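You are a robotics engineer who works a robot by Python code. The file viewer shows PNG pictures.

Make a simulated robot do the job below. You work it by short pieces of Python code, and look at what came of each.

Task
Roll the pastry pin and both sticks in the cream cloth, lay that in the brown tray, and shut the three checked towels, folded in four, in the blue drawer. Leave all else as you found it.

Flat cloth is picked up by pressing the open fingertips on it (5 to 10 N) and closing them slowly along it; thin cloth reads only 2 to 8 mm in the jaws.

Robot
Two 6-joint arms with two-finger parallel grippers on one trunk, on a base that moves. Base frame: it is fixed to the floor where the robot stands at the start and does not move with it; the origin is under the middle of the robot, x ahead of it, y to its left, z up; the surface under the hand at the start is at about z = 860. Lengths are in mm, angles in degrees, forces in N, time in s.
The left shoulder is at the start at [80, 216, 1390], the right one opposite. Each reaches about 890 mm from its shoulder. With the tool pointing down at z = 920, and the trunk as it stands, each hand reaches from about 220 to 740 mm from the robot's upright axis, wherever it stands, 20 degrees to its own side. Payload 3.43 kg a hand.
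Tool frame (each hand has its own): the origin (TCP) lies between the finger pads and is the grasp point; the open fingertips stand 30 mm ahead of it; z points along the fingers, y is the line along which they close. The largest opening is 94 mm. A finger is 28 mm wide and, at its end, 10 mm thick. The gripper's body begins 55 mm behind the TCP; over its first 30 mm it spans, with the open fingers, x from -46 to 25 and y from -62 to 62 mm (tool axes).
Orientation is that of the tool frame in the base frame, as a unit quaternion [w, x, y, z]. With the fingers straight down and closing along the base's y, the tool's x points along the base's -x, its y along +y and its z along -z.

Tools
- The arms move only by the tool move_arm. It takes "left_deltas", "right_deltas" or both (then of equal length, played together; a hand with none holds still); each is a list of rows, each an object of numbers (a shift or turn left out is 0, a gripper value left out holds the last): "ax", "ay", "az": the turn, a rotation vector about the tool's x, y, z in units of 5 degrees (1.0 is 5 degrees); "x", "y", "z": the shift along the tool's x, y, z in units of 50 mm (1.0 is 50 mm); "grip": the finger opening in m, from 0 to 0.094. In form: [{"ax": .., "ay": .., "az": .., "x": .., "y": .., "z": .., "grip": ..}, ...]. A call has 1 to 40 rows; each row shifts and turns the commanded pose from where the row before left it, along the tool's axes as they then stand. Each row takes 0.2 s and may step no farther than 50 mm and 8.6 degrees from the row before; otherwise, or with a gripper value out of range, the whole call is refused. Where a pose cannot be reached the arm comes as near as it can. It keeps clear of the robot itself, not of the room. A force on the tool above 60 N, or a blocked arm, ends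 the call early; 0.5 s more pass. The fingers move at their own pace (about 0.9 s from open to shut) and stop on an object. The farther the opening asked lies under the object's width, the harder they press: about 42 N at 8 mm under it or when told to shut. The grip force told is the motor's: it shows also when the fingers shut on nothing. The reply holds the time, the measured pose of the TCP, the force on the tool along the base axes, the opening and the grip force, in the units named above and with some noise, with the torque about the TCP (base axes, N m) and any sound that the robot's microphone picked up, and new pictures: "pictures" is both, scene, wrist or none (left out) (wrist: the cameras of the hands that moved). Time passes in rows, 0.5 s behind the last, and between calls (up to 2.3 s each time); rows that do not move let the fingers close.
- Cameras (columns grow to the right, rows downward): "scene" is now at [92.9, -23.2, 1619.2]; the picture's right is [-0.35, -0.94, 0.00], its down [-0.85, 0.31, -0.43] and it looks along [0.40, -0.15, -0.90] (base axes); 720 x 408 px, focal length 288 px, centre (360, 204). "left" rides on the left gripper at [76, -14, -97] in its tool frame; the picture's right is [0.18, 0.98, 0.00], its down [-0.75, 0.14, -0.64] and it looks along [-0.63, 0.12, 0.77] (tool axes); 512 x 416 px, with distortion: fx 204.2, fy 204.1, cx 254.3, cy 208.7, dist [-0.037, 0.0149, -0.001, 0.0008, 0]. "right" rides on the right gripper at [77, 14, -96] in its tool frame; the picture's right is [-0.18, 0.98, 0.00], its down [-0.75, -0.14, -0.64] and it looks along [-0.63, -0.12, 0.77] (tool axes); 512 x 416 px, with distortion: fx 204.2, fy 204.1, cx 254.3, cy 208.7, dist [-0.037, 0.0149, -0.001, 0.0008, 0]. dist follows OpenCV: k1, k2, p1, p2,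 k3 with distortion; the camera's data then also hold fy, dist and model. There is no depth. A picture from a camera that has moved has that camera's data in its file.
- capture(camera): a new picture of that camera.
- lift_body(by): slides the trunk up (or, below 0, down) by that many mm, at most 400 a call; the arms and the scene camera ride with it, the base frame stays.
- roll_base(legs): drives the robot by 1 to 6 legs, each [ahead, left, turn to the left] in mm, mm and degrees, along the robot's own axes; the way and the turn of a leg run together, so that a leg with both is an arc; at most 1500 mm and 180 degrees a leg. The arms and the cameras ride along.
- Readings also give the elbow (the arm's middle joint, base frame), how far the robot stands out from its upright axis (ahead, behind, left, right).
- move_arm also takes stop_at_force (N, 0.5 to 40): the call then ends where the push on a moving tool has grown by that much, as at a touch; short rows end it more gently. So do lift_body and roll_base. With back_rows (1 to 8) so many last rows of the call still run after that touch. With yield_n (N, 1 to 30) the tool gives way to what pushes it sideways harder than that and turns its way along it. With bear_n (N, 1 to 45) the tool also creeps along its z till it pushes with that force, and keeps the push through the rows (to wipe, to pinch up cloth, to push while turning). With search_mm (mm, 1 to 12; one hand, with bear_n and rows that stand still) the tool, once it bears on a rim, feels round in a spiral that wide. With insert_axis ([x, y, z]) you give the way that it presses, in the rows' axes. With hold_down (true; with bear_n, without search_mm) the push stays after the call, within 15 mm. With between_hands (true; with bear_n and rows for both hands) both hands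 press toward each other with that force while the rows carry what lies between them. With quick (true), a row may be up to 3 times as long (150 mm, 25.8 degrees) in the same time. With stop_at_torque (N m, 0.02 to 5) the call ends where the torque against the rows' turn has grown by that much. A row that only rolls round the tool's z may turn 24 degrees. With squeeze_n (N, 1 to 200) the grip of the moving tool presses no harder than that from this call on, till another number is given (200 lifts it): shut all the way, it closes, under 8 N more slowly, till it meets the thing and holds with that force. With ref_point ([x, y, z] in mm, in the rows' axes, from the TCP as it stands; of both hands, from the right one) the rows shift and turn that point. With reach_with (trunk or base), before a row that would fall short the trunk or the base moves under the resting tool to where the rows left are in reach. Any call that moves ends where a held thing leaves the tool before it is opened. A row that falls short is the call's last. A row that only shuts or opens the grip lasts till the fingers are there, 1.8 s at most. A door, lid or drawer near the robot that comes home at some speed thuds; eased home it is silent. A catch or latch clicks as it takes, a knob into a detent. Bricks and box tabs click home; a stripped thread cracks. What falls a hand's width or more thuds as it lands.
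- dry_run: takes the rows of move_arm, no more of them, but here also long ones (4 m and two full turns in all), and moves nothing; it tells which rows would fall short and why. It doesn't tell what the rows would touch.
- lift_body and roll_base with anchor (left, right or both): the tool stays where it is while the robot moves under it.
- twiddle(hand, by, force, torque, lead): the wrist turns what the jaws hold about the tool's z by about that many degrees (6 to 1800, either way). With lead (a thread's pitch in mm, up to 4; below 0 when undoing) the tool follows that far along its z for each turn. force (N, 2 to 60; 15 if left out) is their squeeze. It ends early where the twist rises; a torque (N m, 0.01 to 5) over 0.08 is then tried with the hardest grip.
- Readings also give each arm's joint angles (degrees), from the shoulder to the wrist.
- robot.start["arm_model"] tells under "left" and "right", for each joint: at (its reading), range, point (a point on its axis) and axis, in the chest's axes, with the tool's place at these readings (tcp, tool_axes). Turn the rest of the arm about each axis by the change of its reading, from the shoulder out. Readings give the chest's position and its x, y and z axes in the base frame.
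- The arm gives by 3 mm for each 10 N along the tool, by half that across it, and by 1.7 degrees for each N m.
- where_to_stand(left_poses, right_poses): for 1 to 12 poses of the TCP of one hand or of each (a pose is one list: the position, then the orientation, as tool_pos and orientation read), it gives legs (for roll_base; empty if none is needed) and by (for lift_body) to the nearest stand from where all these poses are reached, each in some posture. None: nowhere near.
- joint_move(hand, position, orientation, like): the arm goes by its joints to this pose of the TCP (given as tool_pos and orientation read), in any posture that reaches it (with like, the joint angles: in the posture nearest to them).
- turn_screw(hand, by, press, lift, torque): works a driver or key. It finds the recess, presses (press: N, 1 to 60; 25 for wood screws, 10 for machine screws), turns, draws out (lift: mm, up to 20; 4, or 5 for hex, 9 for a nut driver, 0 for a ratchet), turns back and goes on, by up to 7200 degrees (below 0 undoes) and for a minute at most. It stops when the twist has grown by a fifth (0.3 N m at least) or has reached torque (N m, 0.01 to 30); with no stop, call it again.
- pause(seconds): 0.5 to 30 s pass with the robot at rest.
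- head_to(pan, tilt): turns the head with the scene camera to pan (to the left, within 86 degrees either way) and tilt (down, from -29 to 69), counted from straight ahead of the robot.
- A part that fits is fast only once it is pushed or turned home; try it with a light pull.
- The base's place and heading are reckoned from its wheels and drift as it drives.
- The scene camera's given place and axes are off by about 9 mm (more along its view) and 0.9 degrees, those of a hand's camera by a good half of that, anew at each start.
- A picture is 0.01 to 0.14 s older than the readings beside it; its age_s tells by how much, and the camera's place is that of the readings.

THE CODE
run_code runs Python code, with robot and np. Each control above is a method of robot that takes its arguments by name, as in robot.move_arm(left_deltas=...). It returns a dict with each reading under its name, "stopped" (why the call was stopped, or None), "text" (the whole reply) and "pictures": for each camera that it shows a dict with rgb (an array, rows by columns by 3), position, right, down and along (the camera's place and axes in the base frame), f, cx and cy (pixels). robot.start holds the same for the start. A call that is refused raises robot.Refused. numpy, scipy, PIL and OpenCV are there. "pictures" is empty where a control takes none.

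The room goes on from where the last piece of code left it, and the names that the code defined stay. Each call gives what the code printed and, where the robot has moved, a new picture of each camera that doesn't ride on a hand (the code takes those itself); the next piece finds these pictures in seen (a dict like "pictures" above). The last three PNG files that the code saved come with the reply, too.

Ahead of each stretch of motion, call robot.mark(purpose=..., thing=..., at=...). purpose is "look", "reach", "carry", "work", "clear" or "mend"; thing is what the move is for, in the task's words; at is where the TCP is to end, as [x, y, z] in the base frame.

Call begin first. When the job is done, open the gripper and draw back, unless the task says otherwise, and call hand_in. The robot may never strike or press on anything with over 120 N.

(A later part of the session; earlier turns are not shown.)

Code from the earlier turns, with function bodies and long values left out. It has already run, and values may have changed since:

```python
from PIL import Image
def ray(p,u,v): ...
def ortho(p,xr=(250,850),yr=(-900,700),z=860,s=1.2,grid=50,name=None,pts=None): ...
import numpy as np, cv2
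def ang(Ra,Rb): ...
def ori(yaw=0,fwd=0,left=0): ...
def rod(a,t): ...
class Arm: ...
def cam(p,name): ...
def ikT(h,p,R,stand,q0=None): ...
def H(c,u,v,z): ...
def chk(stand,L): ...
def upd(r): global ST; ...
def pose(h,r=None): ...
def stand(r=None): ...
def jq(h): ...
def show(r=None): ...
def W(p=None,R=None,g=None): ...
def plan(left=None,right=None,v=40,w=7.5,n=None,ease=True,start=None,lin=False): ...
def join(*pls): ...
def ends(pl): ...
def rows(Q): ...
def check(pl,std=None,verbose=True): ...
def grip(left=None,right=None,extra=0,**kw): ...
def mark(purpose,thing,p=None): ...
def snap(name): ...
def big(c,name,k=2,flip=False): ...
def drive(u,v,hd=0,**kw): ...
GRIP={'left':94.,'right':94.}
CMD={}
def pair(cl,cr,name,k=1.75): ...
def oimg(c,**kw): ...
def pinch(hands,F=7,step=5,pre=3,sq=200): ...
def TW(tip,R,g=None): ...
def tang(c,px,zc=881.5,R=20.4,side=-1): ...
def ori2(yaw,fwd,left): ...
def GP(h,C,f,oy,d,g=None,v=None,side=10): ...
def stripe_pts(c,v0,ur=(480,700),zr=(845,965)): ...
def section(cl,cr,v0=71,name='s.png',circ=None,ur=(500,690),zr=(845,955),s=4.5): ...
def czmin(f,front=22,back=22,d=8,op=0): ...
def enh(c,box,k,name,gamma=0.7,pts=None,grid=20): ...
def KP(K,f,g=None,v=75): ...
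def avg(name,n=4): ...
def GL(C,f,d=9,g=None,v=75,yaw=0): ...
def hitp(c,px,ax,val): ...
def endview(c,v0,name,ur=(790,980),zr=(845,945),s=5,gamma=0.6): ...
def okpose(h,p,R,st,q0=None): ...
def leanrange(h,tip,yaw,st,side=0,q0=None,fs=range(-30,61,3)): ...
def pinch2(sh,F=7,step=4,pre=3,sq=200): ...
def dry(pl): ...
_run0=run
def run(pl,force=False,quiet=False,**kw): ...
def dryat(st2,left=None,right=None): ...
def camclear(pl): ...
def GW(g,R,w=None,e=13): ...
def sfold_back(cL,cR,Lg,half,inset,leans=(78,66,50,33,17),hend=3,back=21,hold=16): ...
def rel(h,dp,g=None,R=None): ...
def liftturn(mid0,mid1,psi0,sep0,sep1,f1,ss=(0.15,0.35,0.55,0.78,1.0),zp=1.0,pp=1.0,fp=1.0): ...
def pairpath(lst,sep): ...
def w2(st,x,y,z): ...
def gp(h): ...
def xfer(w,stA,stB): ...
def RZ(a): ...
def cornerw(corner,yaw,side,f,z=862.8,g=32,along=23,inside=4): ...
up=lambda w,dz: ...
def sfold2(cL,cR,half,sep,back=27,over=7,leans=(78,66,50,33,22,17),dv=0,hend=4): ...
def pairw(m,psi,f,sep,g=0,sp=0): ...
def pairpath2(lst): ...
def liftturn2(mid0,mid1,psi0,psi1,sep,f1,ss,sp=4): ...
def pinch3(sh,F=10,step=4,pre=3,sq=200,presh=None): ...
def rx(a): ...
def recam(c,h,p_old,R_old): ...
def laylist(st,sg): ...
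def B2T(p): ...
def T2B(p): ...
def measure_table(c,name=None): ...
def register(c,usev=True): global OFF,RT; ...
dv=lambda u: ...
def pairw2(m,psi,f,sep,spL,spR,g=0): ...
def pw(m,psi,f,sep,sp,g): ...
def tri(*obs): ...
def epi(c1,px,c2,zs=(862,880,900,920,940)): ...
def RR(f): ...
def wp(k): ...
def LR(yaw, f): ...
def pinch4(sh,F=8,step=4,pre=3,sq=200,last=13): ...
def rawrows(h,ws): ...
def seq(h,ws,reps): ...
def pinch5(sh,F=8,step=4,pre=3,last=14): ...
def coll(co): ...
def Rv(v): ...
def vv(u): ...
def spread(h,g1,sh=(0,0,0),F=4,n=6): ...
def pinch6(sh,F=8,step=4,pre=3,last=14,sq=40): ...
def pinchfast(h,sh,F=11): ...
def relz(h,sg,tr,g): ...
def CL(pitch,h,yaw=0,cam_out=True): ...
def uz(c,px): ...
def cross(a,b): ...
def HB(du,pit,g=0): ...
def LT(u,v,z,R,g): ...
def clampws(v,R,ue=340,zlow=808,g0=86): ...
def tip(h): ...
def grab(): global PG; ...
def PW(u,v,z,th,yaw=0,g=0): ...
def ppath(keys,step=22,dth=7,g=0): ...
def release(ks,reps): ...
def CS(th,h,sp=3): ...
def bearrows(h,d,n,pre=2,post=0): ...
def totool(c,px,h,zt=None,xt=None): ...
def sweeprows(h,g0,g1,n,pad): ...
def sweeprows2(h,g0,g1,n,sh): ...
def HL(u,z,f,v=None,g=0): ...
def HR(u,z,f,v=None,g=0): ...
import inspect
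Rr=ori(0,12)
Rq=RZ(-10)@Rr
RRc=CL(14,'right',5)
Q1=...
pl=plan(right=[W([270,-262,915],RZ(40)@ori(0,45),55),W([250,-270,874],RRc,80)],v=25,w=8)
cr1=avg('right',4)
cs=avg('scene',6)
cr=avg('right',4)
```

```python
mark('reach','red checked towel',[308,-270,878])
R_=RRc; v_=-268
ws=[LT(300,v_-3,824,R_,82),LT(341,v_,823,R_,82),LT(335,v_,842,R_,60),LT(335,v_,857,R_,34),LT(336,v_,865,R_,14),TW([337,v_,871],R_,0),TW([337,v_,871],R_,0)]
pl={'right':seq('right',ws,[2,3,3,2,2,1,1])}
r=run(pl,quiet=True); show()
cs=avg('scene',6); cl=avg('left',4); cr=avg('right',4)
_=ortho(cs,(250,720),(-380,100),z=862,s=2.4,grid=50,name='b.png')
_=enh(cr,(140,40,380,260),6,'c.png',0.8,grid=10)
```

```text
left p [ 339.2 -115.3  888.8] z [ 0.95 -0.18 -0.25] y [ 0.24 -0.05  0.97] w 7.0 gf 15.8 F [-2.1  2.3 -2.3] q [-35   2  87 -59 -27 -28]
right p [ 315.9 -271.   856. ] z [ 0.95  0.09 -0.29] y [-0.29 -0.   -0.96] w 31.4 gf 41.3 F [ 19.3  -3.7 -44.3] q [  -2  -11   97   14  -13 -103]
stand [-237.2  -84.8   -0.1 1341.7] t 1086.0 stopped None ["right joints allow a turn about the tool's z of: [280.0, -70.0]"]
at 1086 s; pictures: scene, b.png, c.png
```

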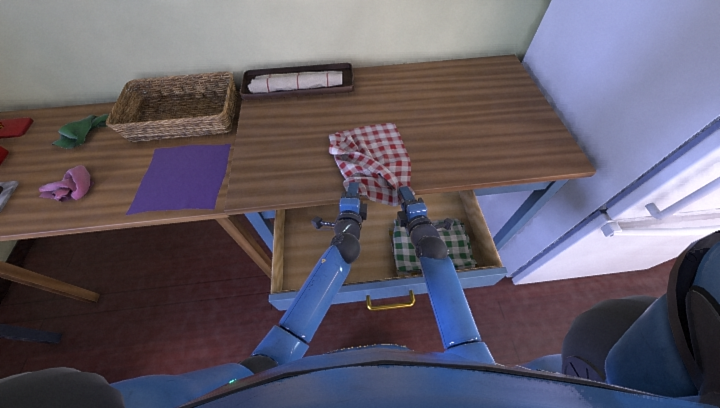

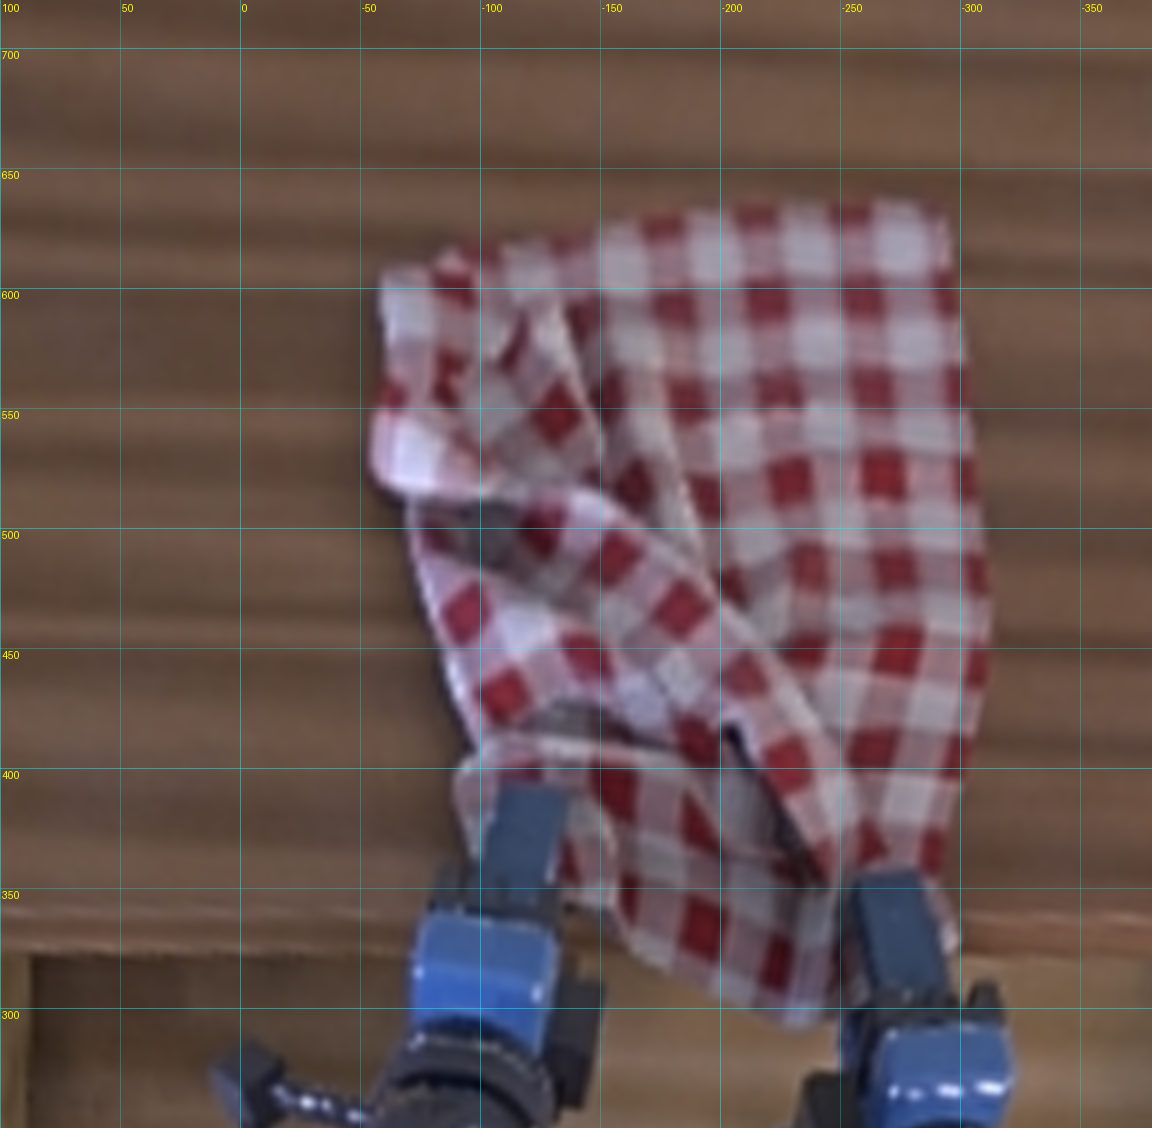

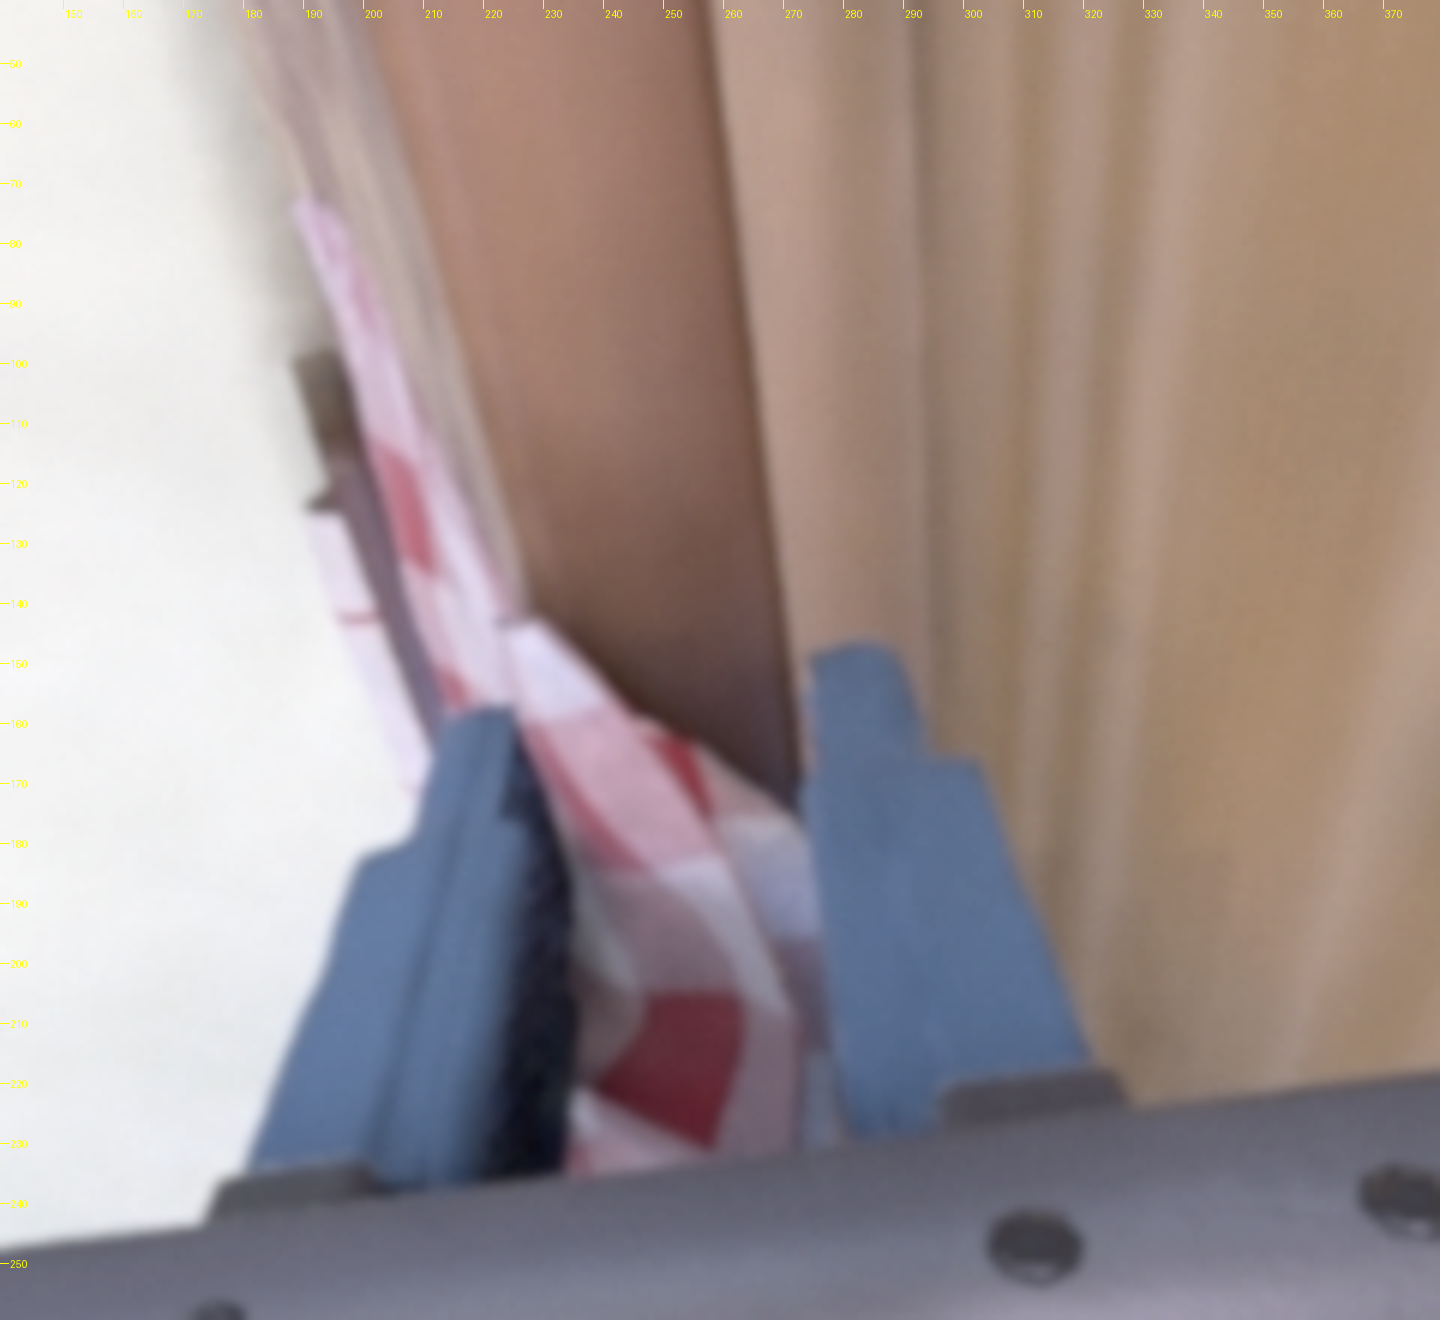

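```python
import dis
print(ST['text'][:1500])
print({h:(CMD[h][0].round(1) if isinstance(CMD[h],(tuple,list)) else CMD[h]) for h in CMD})
print(pose('right')[0], pose('left')[0])
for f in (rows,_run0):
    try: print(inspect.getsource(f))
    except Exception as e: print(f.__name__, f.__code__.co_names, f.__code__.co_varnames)
```

```text
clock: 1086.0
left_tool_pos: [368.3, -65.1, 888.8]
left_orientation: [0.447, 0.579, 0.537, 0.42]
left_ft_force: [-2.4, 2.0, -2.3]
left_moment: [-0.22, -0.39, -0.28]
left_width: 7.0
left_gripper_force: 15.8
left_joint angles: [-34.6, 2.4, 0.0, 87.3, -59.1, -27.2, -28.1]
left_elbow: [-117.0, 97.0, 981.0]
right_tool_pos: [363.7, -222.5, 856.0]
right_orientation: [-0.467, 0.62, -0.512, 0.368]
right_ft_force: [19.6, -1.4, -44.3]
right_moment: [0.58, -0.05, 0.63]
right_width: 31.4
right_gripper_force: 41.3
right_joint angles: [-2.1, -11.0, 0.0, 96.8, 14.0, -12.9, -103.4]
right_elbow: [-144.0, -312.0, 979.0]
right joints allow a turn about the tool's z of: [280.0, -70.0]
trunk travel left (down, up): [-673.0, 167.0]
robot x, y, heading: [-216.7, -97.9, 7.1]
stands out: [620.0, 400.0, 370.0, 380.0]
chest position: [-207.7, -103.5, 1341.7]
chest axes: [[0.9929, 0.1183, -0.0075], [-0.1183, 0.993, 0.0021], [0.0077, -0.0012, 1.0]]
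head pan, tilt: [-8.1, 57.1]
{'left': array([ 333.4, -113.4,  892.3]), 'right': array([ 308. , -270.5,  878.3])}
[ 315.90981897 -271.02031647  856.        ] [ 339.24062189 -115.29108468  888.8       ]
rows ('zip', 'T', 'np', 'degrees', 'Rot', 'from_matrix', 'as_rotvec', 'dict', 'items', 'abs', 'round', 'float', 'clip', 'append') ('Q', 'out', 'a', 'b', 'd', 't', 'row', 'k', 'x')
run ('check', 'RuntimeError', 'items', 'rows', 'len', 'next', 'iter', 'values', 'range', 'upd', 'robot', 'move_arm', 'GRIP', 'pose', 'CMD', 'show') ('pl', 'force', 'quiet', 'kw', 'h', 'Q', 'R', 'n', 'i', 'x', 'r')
at 1086 s; pictures: none, as the robot has not moved
```

```python
mark('mend','red checked towel',[308,-271,865])
p0,R0c=CMD['right'][0],CMD['right'][1]
w1=LT(334,-268,826,RRc,62); w2=LT(328,-268,825,RRc,66)
Q=[(p0,R0c,0),(w1[0],w1[1],62),(w1[0],w1[1],66),(w2[0],w2[1],66),(w2[0],w2[1],66)]
r=upd(robot.move_arm(right_deltas=rows(Q))); GRIP['right']=66; CMD['right']=(w2[0],w2[1]) if len(CMD['right'])==2 else (w2[0],w2[1],66)
show(); print('wanted',w2[0].round(1))
cs=avg('scene',6); cl=avg('left',4); cr=avg('right',4)
_=enh(cr,(140,0,380,260),5,'c.png',0.8,grid=10)
```

```text
left p [ 333.5 -113.6  892.3] z [ 0.95 -0.18 -0.24] y [ 0.24 -0.05  0.97] w 7.0 gf 16.3 F [ 0.   1.  -3.1] q [-34   2  87 -59 -27 -28]
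right p [ 307.3 -270.5  864.9] z [ 0.97  0.09 -0.24] y [-0.24 -0.02 -0.97] w 65.5 gf 0.0 F [-0.6 -1.1 -4.7] q [  -2  -12   96   19   -9 -109]
stand [-246.2  -82.2   -0.1 1341.8] t 1087.4 stopped None ["right joints allow a turn about the tool's z of: [280.0, -70.0]"]
wanted [ 307.  -269.8  864.3]
at 1087 s; pictures: scene, c.png
```

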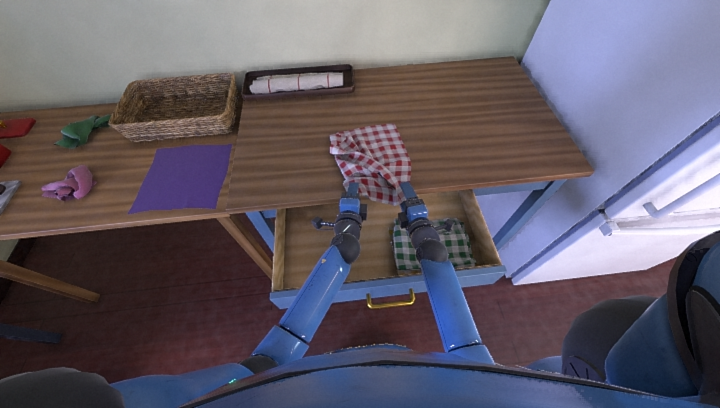

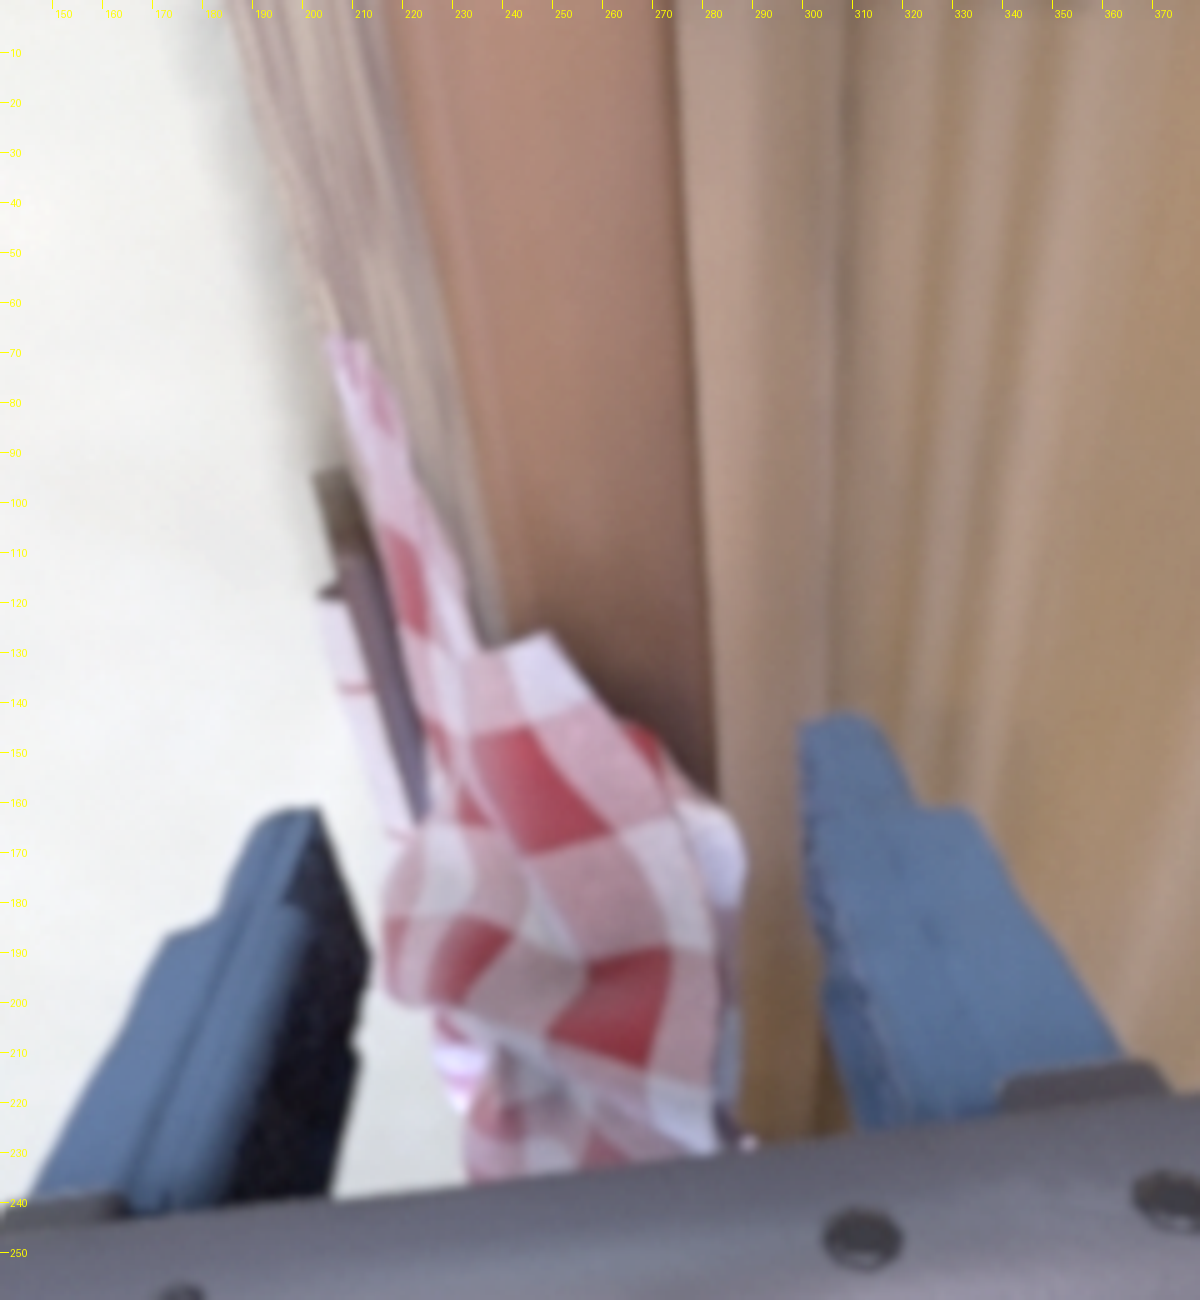

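```python
def edge_from(c,pxs):
    # plane through camera containing a line along v: returns direction (du,dz) for each pixel
    out=[]
    for px in pxs:
        d=ray(c,*px); out.append(d[2]/d[0])
    return c['position'],out
def f2(a,b):
    (p1,s1),(p2,s2)=a,b; s1=np.mean(s1); s2=np.mean(s2)
    u=(p2[2]-p1[2]+s1*p1[0]-s2*p2[0])/(s1-s2); return round(u,1),round(p1[2]+s1*(u-p1[0]),1)
lo=edge_from(cr,[(274,0),(279,75),(283,150)]); hi=edge_from(cr,[(217,0),(228,60),(240,120)]); print(lo,hi)
_=enh(cr1,(40,150,230,250),7,'a.png',0.8,grid=10)
_=enh(cr,(160,0,330,150),7,'b.png',1.0,grid=10)
```

```text
(array([ 212.92800455, -351.6170744 ,  874.5342656 ]), [np.float64(-0.33371362942152183), np.float64(-0.33413381189424135), np.float64(-0.3283810960369333)]) (array([ 212.92800455, -351.6170744 ,  874.5342656 ]), [np.float64(-0.1287486827493546), np.float64(-0.12442908712115887), np.float64(-0.12292259752522884)])
at 1087 s; pictures: a.png, b.png
```

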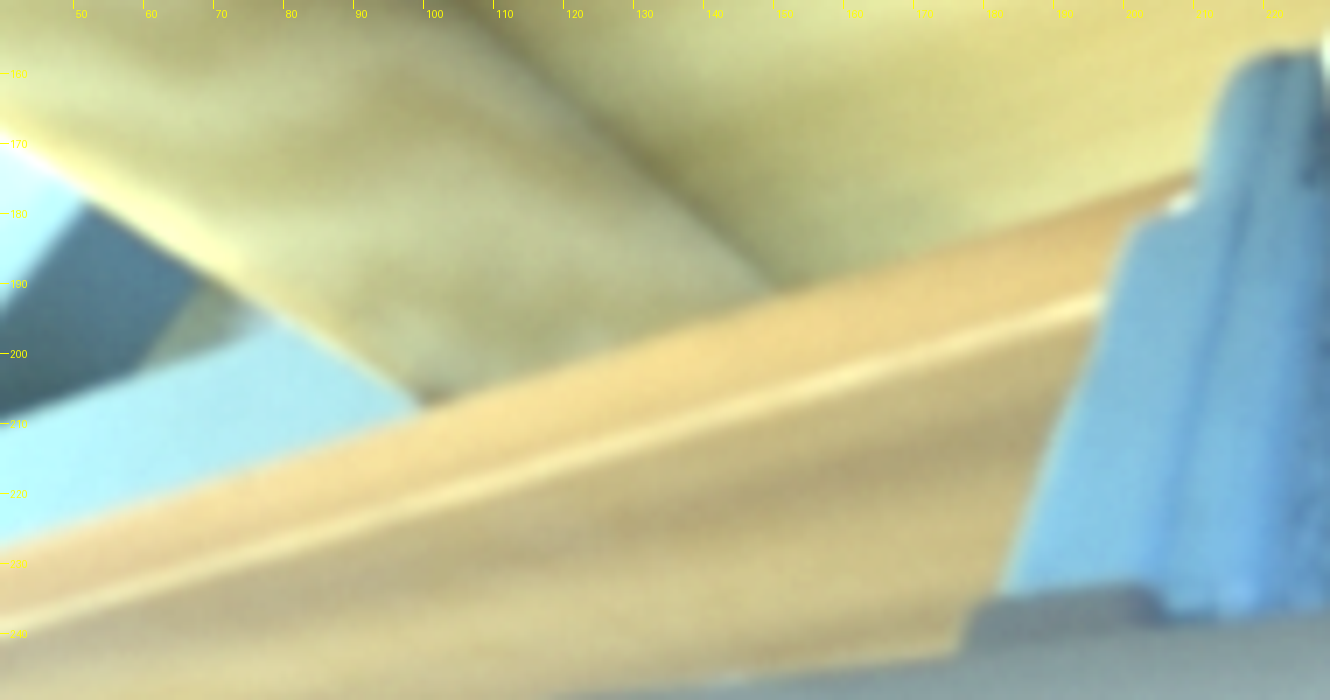

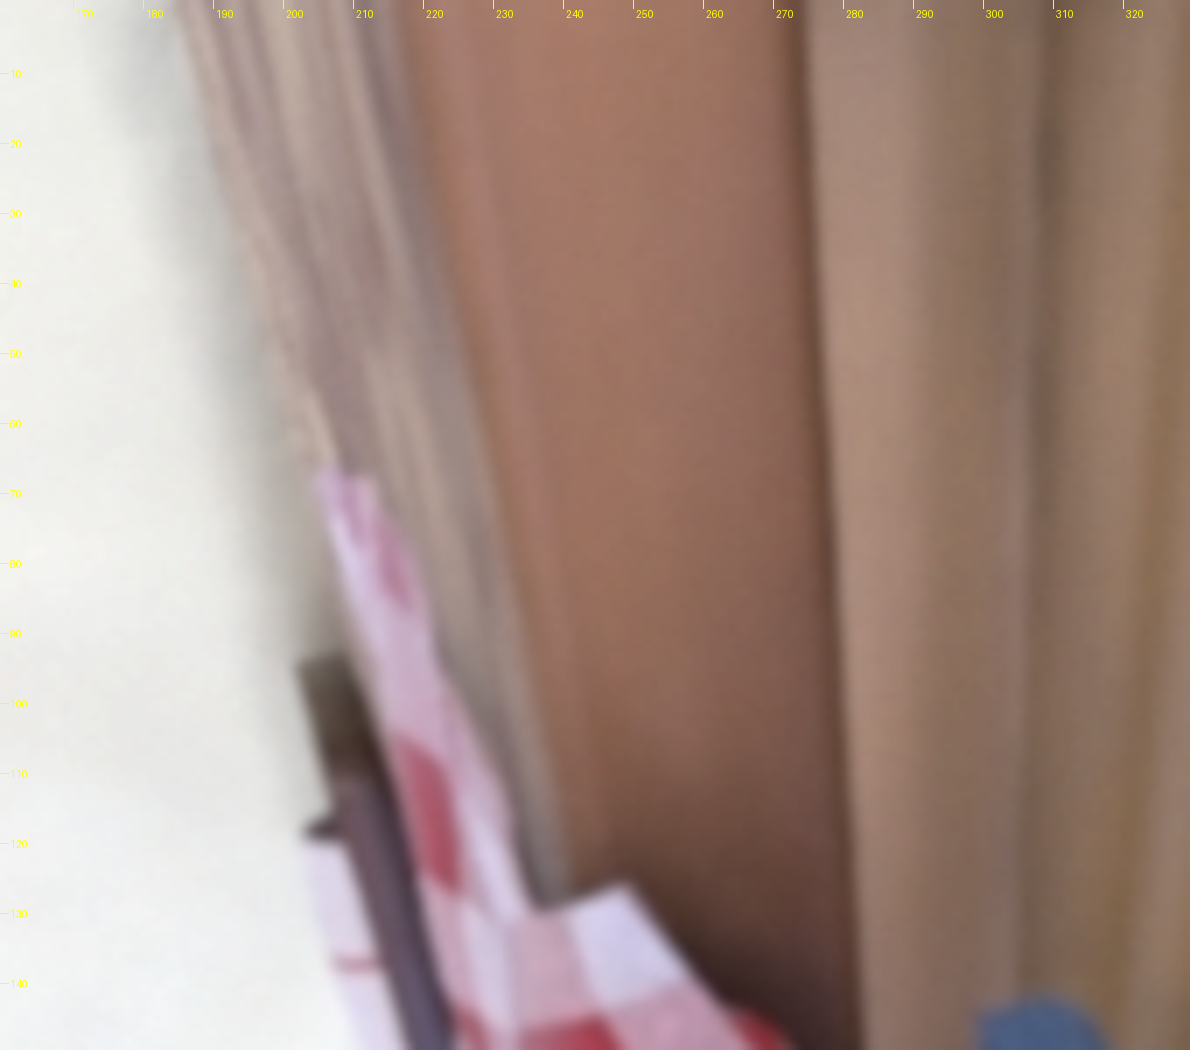

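```python
lo2=edge_from(cr1,[(208,174),(180,182.3),(151,191),(100,208)]); hi2=edge_from(cr1,[(196,192.5),(160,202.5),(110,217.5)])
print(lo2,hi2); print('lower',f2(lo,lo2),'upper',f2(hi,hi2))
```

```text
(array([ 210.17045697, -212.53388134, 1005.50701904]), [np.float64(-1.33323305657896), np.float64(-1.344055801871734), np.float64(-1.3557061392274525), np.float64(-1.3525756443629746)]) (array([ 210.17045697, -212.53388134, 1005.50701904]), [np.float64(-1.1477189469053326), np.float64(-1.1587833348114838), np.float64(-1.1620545145159704)])
lower (np.float64(338.4), np.float64(832.9)) upper (np.float64(336.9), np.float64(859.0))
at 1087 s; pictures: none, as the robot has not moved
```

```python
mark('reach','red checked towel',[305,-270,878])
R_=RRc; v_=-268
ws=[LT(331,v_,830,R_,66),LT(331,v_,844,R_,52),LT(331,v_,857,R_,32),LT(332,v_,864,R_,16)]
r=run({'right':seq('right',ws,[1,2,2,2])},quiet=True,stop_at_force=15)
if r['stopped'] is None:
    r=run({'right':seq('right',[TW([334,v_,871],R_,0),TW([334,v_,871],R_,0)],[1,2])},quiet=True)
show()
cs=avg('scene',6); cl=avg('left',4); cr=avg('right',4)
_=ortho(cs,(250,720),(-380,100),z=862,s=2.4,grid=50,name='b.png')
_=enh(cr,(140,40,380,260),6,'c.png',0.8,grid=10)
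```

```text
left p [ 333.5 -113.6  892.7] z [ 0.95 -0.18 -0.24] y [ 0.24 -0.05  0.97] w 7.0 gf 16.1 F [ 0.6  0.6 -3. ] q [-34   2  87 -59 -27 -28]
right p [ 305.6 -271.3  878.4] z [ 0.97  0.08 -0.24] y [-0.24 -0.02 -0.97] w 6.5 gf 6.0 F [-1.6  0.4 -5.7] q [  -2  -12  100   15  -12 -105]
stand [-246.4  -82.1   -0.1 1341.8] t 1090.4 stopped None ["right joints allow a turn about the tool's z of: [280.0, -70.0]"]
at 1090 s; pictures: scene, b.png, c.png
```

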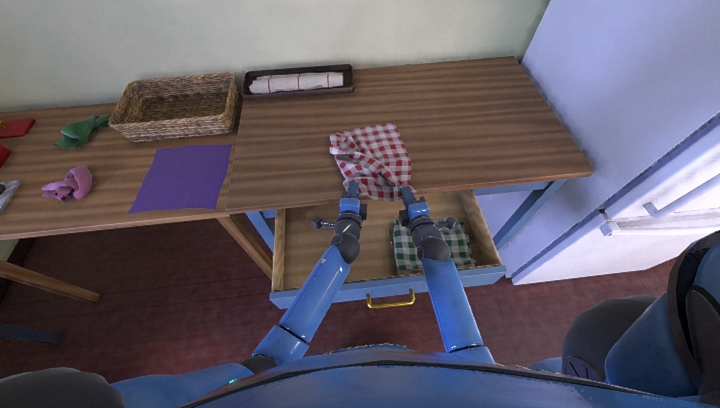

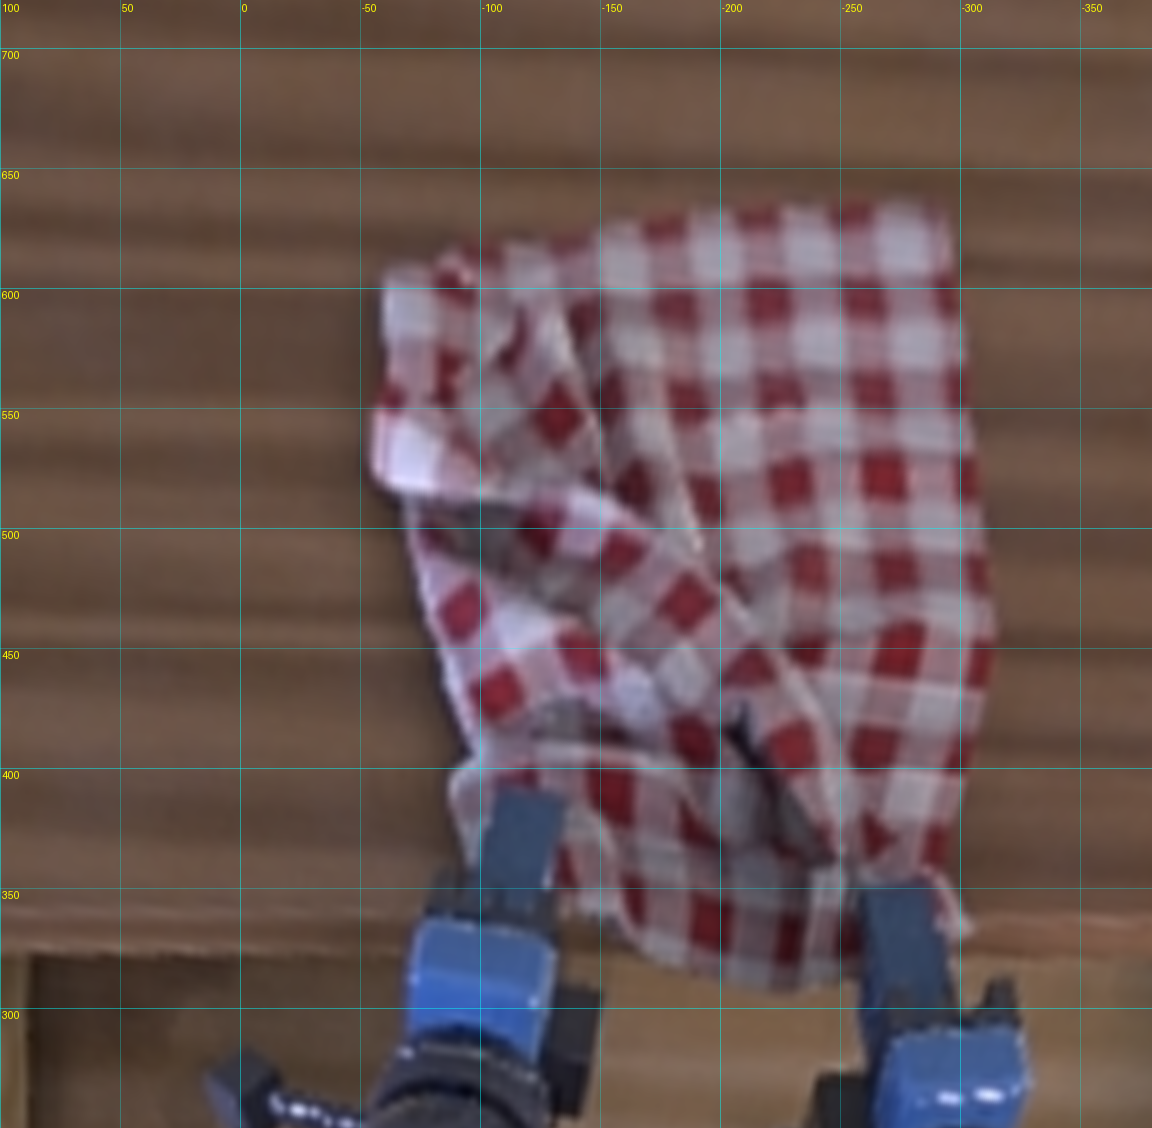

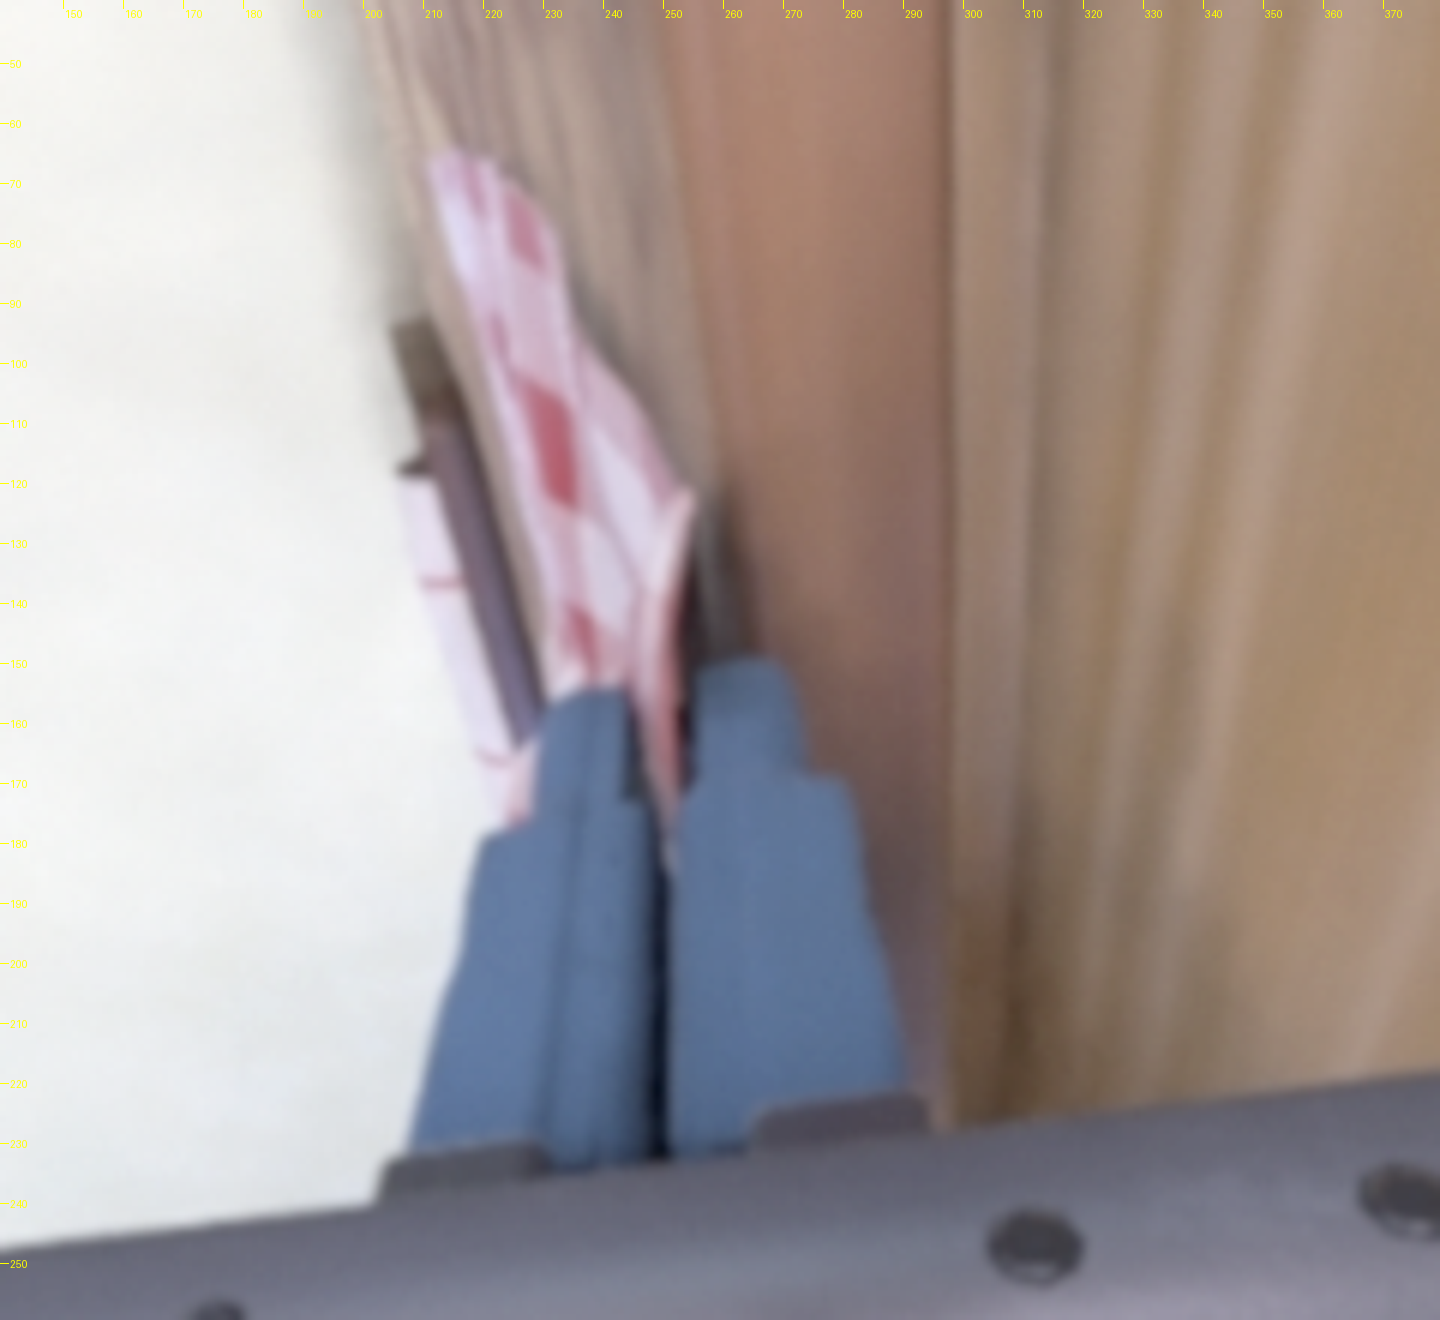

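```python
print(rows([(*pose('right')[:2],16),(*pose('right')[:2],0),(*pose('right')[:2],0)]))
r=upd(robot.move_arm(right_deltas=[{'grip':0.0},{'x':0.0}])); show()
cr=avg('right',4); _=enh(cr,(180,80,340,240),7,'c.png',0.8,grid=10)
```

```text
[{'grip': 0.0}, {'x': 0.0}]
left p [ 333.5 -113.7  892.7] z [ 0.95 -0.18 -0.24] y [ 0.24 -0.05  0.97] w 7.0 gf 16.9 F [ 0.6  0.7 -3. ] q [-34   2  87 -59 -27 -28]
right p [ 305.6 -271.3  878.5] z [ 0.97  0.08 -0.24] y [-0.24 -0.02 -0.97] w 6.5 gf 5.7 F [-1.5  0.3 -5.7] q [  -2  -12  100   15  -12 -105]
stand [-246.3  -82.2   -0.1 1341.8] t 1090.9 stopped None ["right joints allow a turn about the tool's z of: [280.0, -70.0]"]
at 1091 s; pictures: scene, c.png
```

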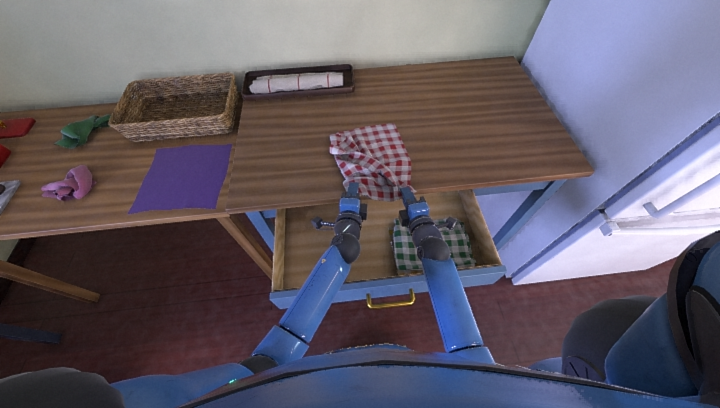

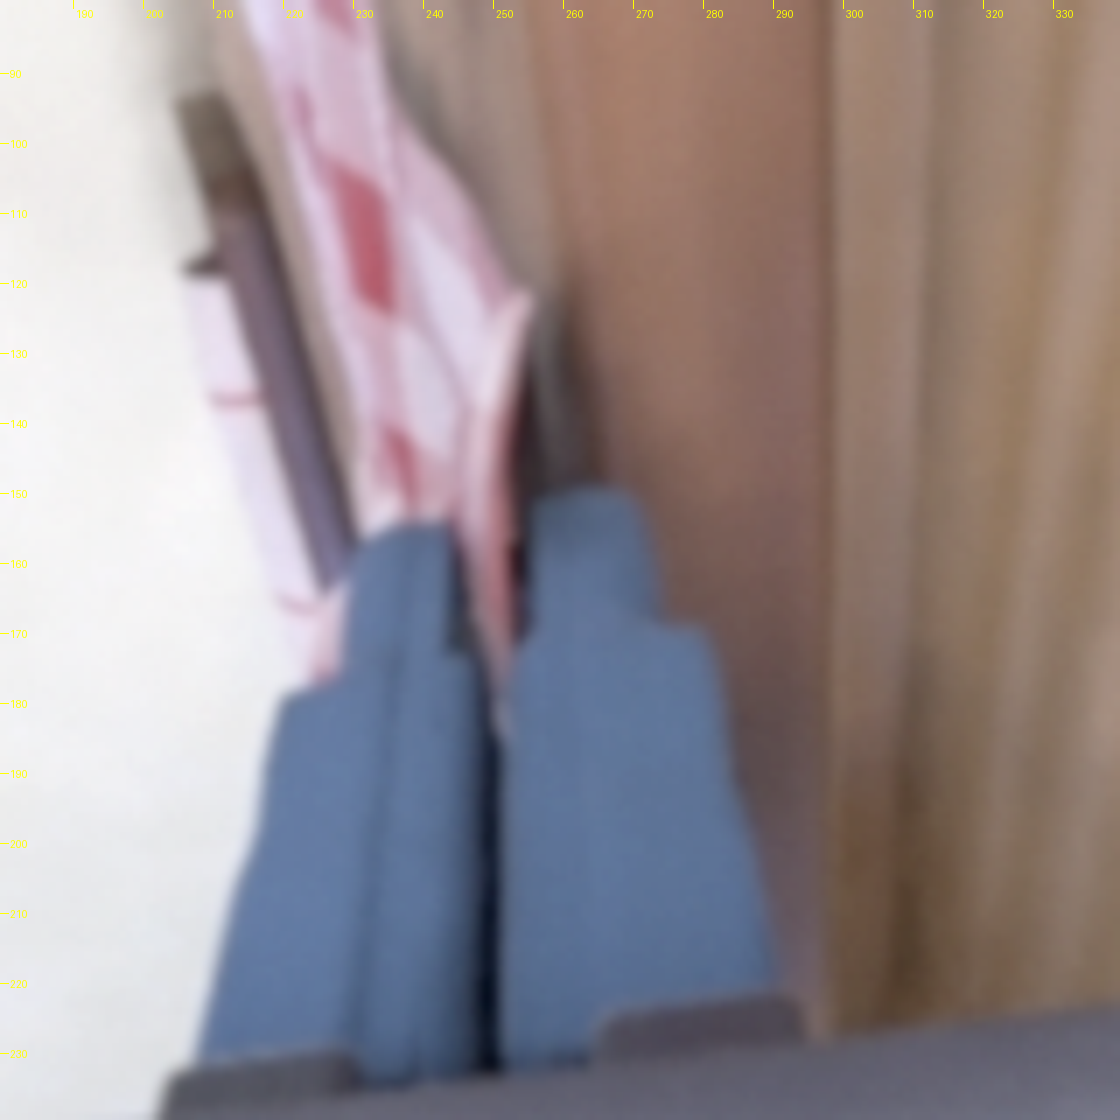

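```python
def HH(u,v,z,th,g=0,sep=152,dl=10,spl=8,spr=5,yaw=0):
    Rl=RZ(yaw)@CS(th,'left',spl); Rr_=RZ(yaw)@CS(th,'right',spr); C=np.array([u,v,z],float); e=RZ(yaw)@np.array([0,1.,0])
    zd=RZ(yaw)@np.array([np.cos(np.radians(th)),0,-np.sin(np.radians(th))])
    return {'left':TW(C+e*sep/2+dl*zd,Rl,g),'right':TW(C-e*sep/2,Rr_,g)}
st=list(stand()); st2=(st[0],st[1],st[2],1500)
for k in [(330,-185,1060,25),(280,-120,1085,32),(200,-59,1075,42),(134,-59,1060,50),(134,-59,1032,52),(134,-59,1032,40),(160,-59,1010,52),(230,-59,945,56),(293,-59,885,62),(290,-59,850,66),(240,-59,790,74),(178,-59,748,79),(165,-59,880,66)]:
    w=HH(*k); print(k,dryat(st2,left=[w['left']],right=[w['right']])[:200])
```

```text
(330, -185, 1060, 25) every row is in reach
(280, -120, 1085, 32) every row is in reach
(200, -59, 1075, 42) every row is in reach
(134, -59, 1060, 50) every row is in reach
(134, -59, 1032, 52) every row is in reach
(134, -59, 1032, 40) every row is in reach
(160, -59, 1010, 52) every row is in reach
(230, -59, 945, 56) every row is in reach
(293, -59, 885, 62) every row is in reach
(290, -59, 850, 66) every row is in reach
(240, -59, 790, 74) every row is in reach
(178, -59, 748, 79) every row is in reach
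(165, -59, 880, 66) every row is in reach
at 1091 s; pictures: scene
```

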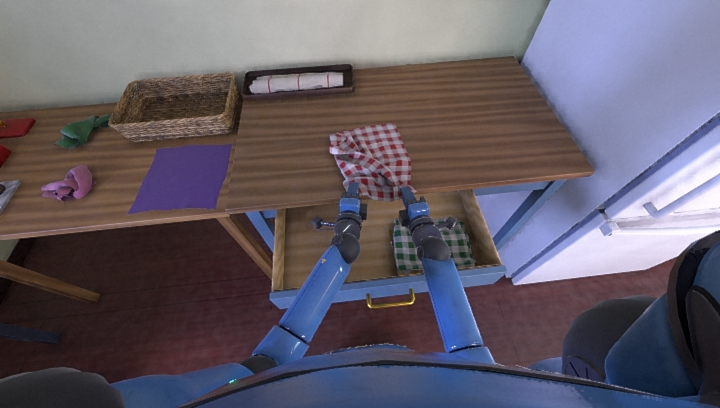

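```python
mark('carry','red checked towel',[310,-188,1075])
w=HH(340,-188,905,28)
pl=plan(left=[w['left']],right=[w['right']],v=14,w=5)
r=run(pl,quiet=True); show()
r=upd(robot.lift_body(by=158)); show()
for h in ('left','right'): CMD[h]=tuple(pose(h)[:2])
cs=avg('scene',6); cl=avg('left',4); cr=avg('right',4)
pair(cl,cr,'c.png'); _=enh(cs,(290,130,450,270),9,'b.png',0.8,grid=10)
```

```text
left p [ 322.4 -107.2  914.6] z [ 0.87 -0.14 -0.47] y [ 0.47 -0.    0.88] w 7.0 gf 15.9 F [-0.7 -0.4 -3. ] q [-34   3  99 -31 -46 -51]
right p [ 312.8 -266.7  918.8] z [ 0.88  0.09 -0.46] y [-0.47 -0.   -0.89] w 6.5 gf 5.2 F [-0.1 -0.4 -6.5] q [ -2  -9 112   5 -41 -92]
stand [-246.3  -82.2   -0.1 1341.8] t 1092.4 stopped None ["left joints allow a turn about the tool's z of: [120.0, -220.0]", "right joints allow a turn about the tool's z of: [260.0, -80.0]"]
left p [ 322.7 -107.5 1071.5] z [ 0.87 -0.14 -0.47] y [ 0.47 -0.    0.88] w 7.0 gf 15.8 F [ 1.2 -0.4 -2. ] q [-34   3  98 -31 -46 -51]
right p [ 312.8 -266.4 1076. ] z [ 0.88  0.09 -0.46] y [-0.47 -0.   -0.89] w 6.5 gf 5.3 F [ 1.1  0.5 -6.2] q [ -2  -9 112   4 -41 -92]
stand [-246.3  -82.2   -0.1 1499.5] t 1094.7 stopped None []
at 1095 s; pictures: scene, c.png, b.png
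```

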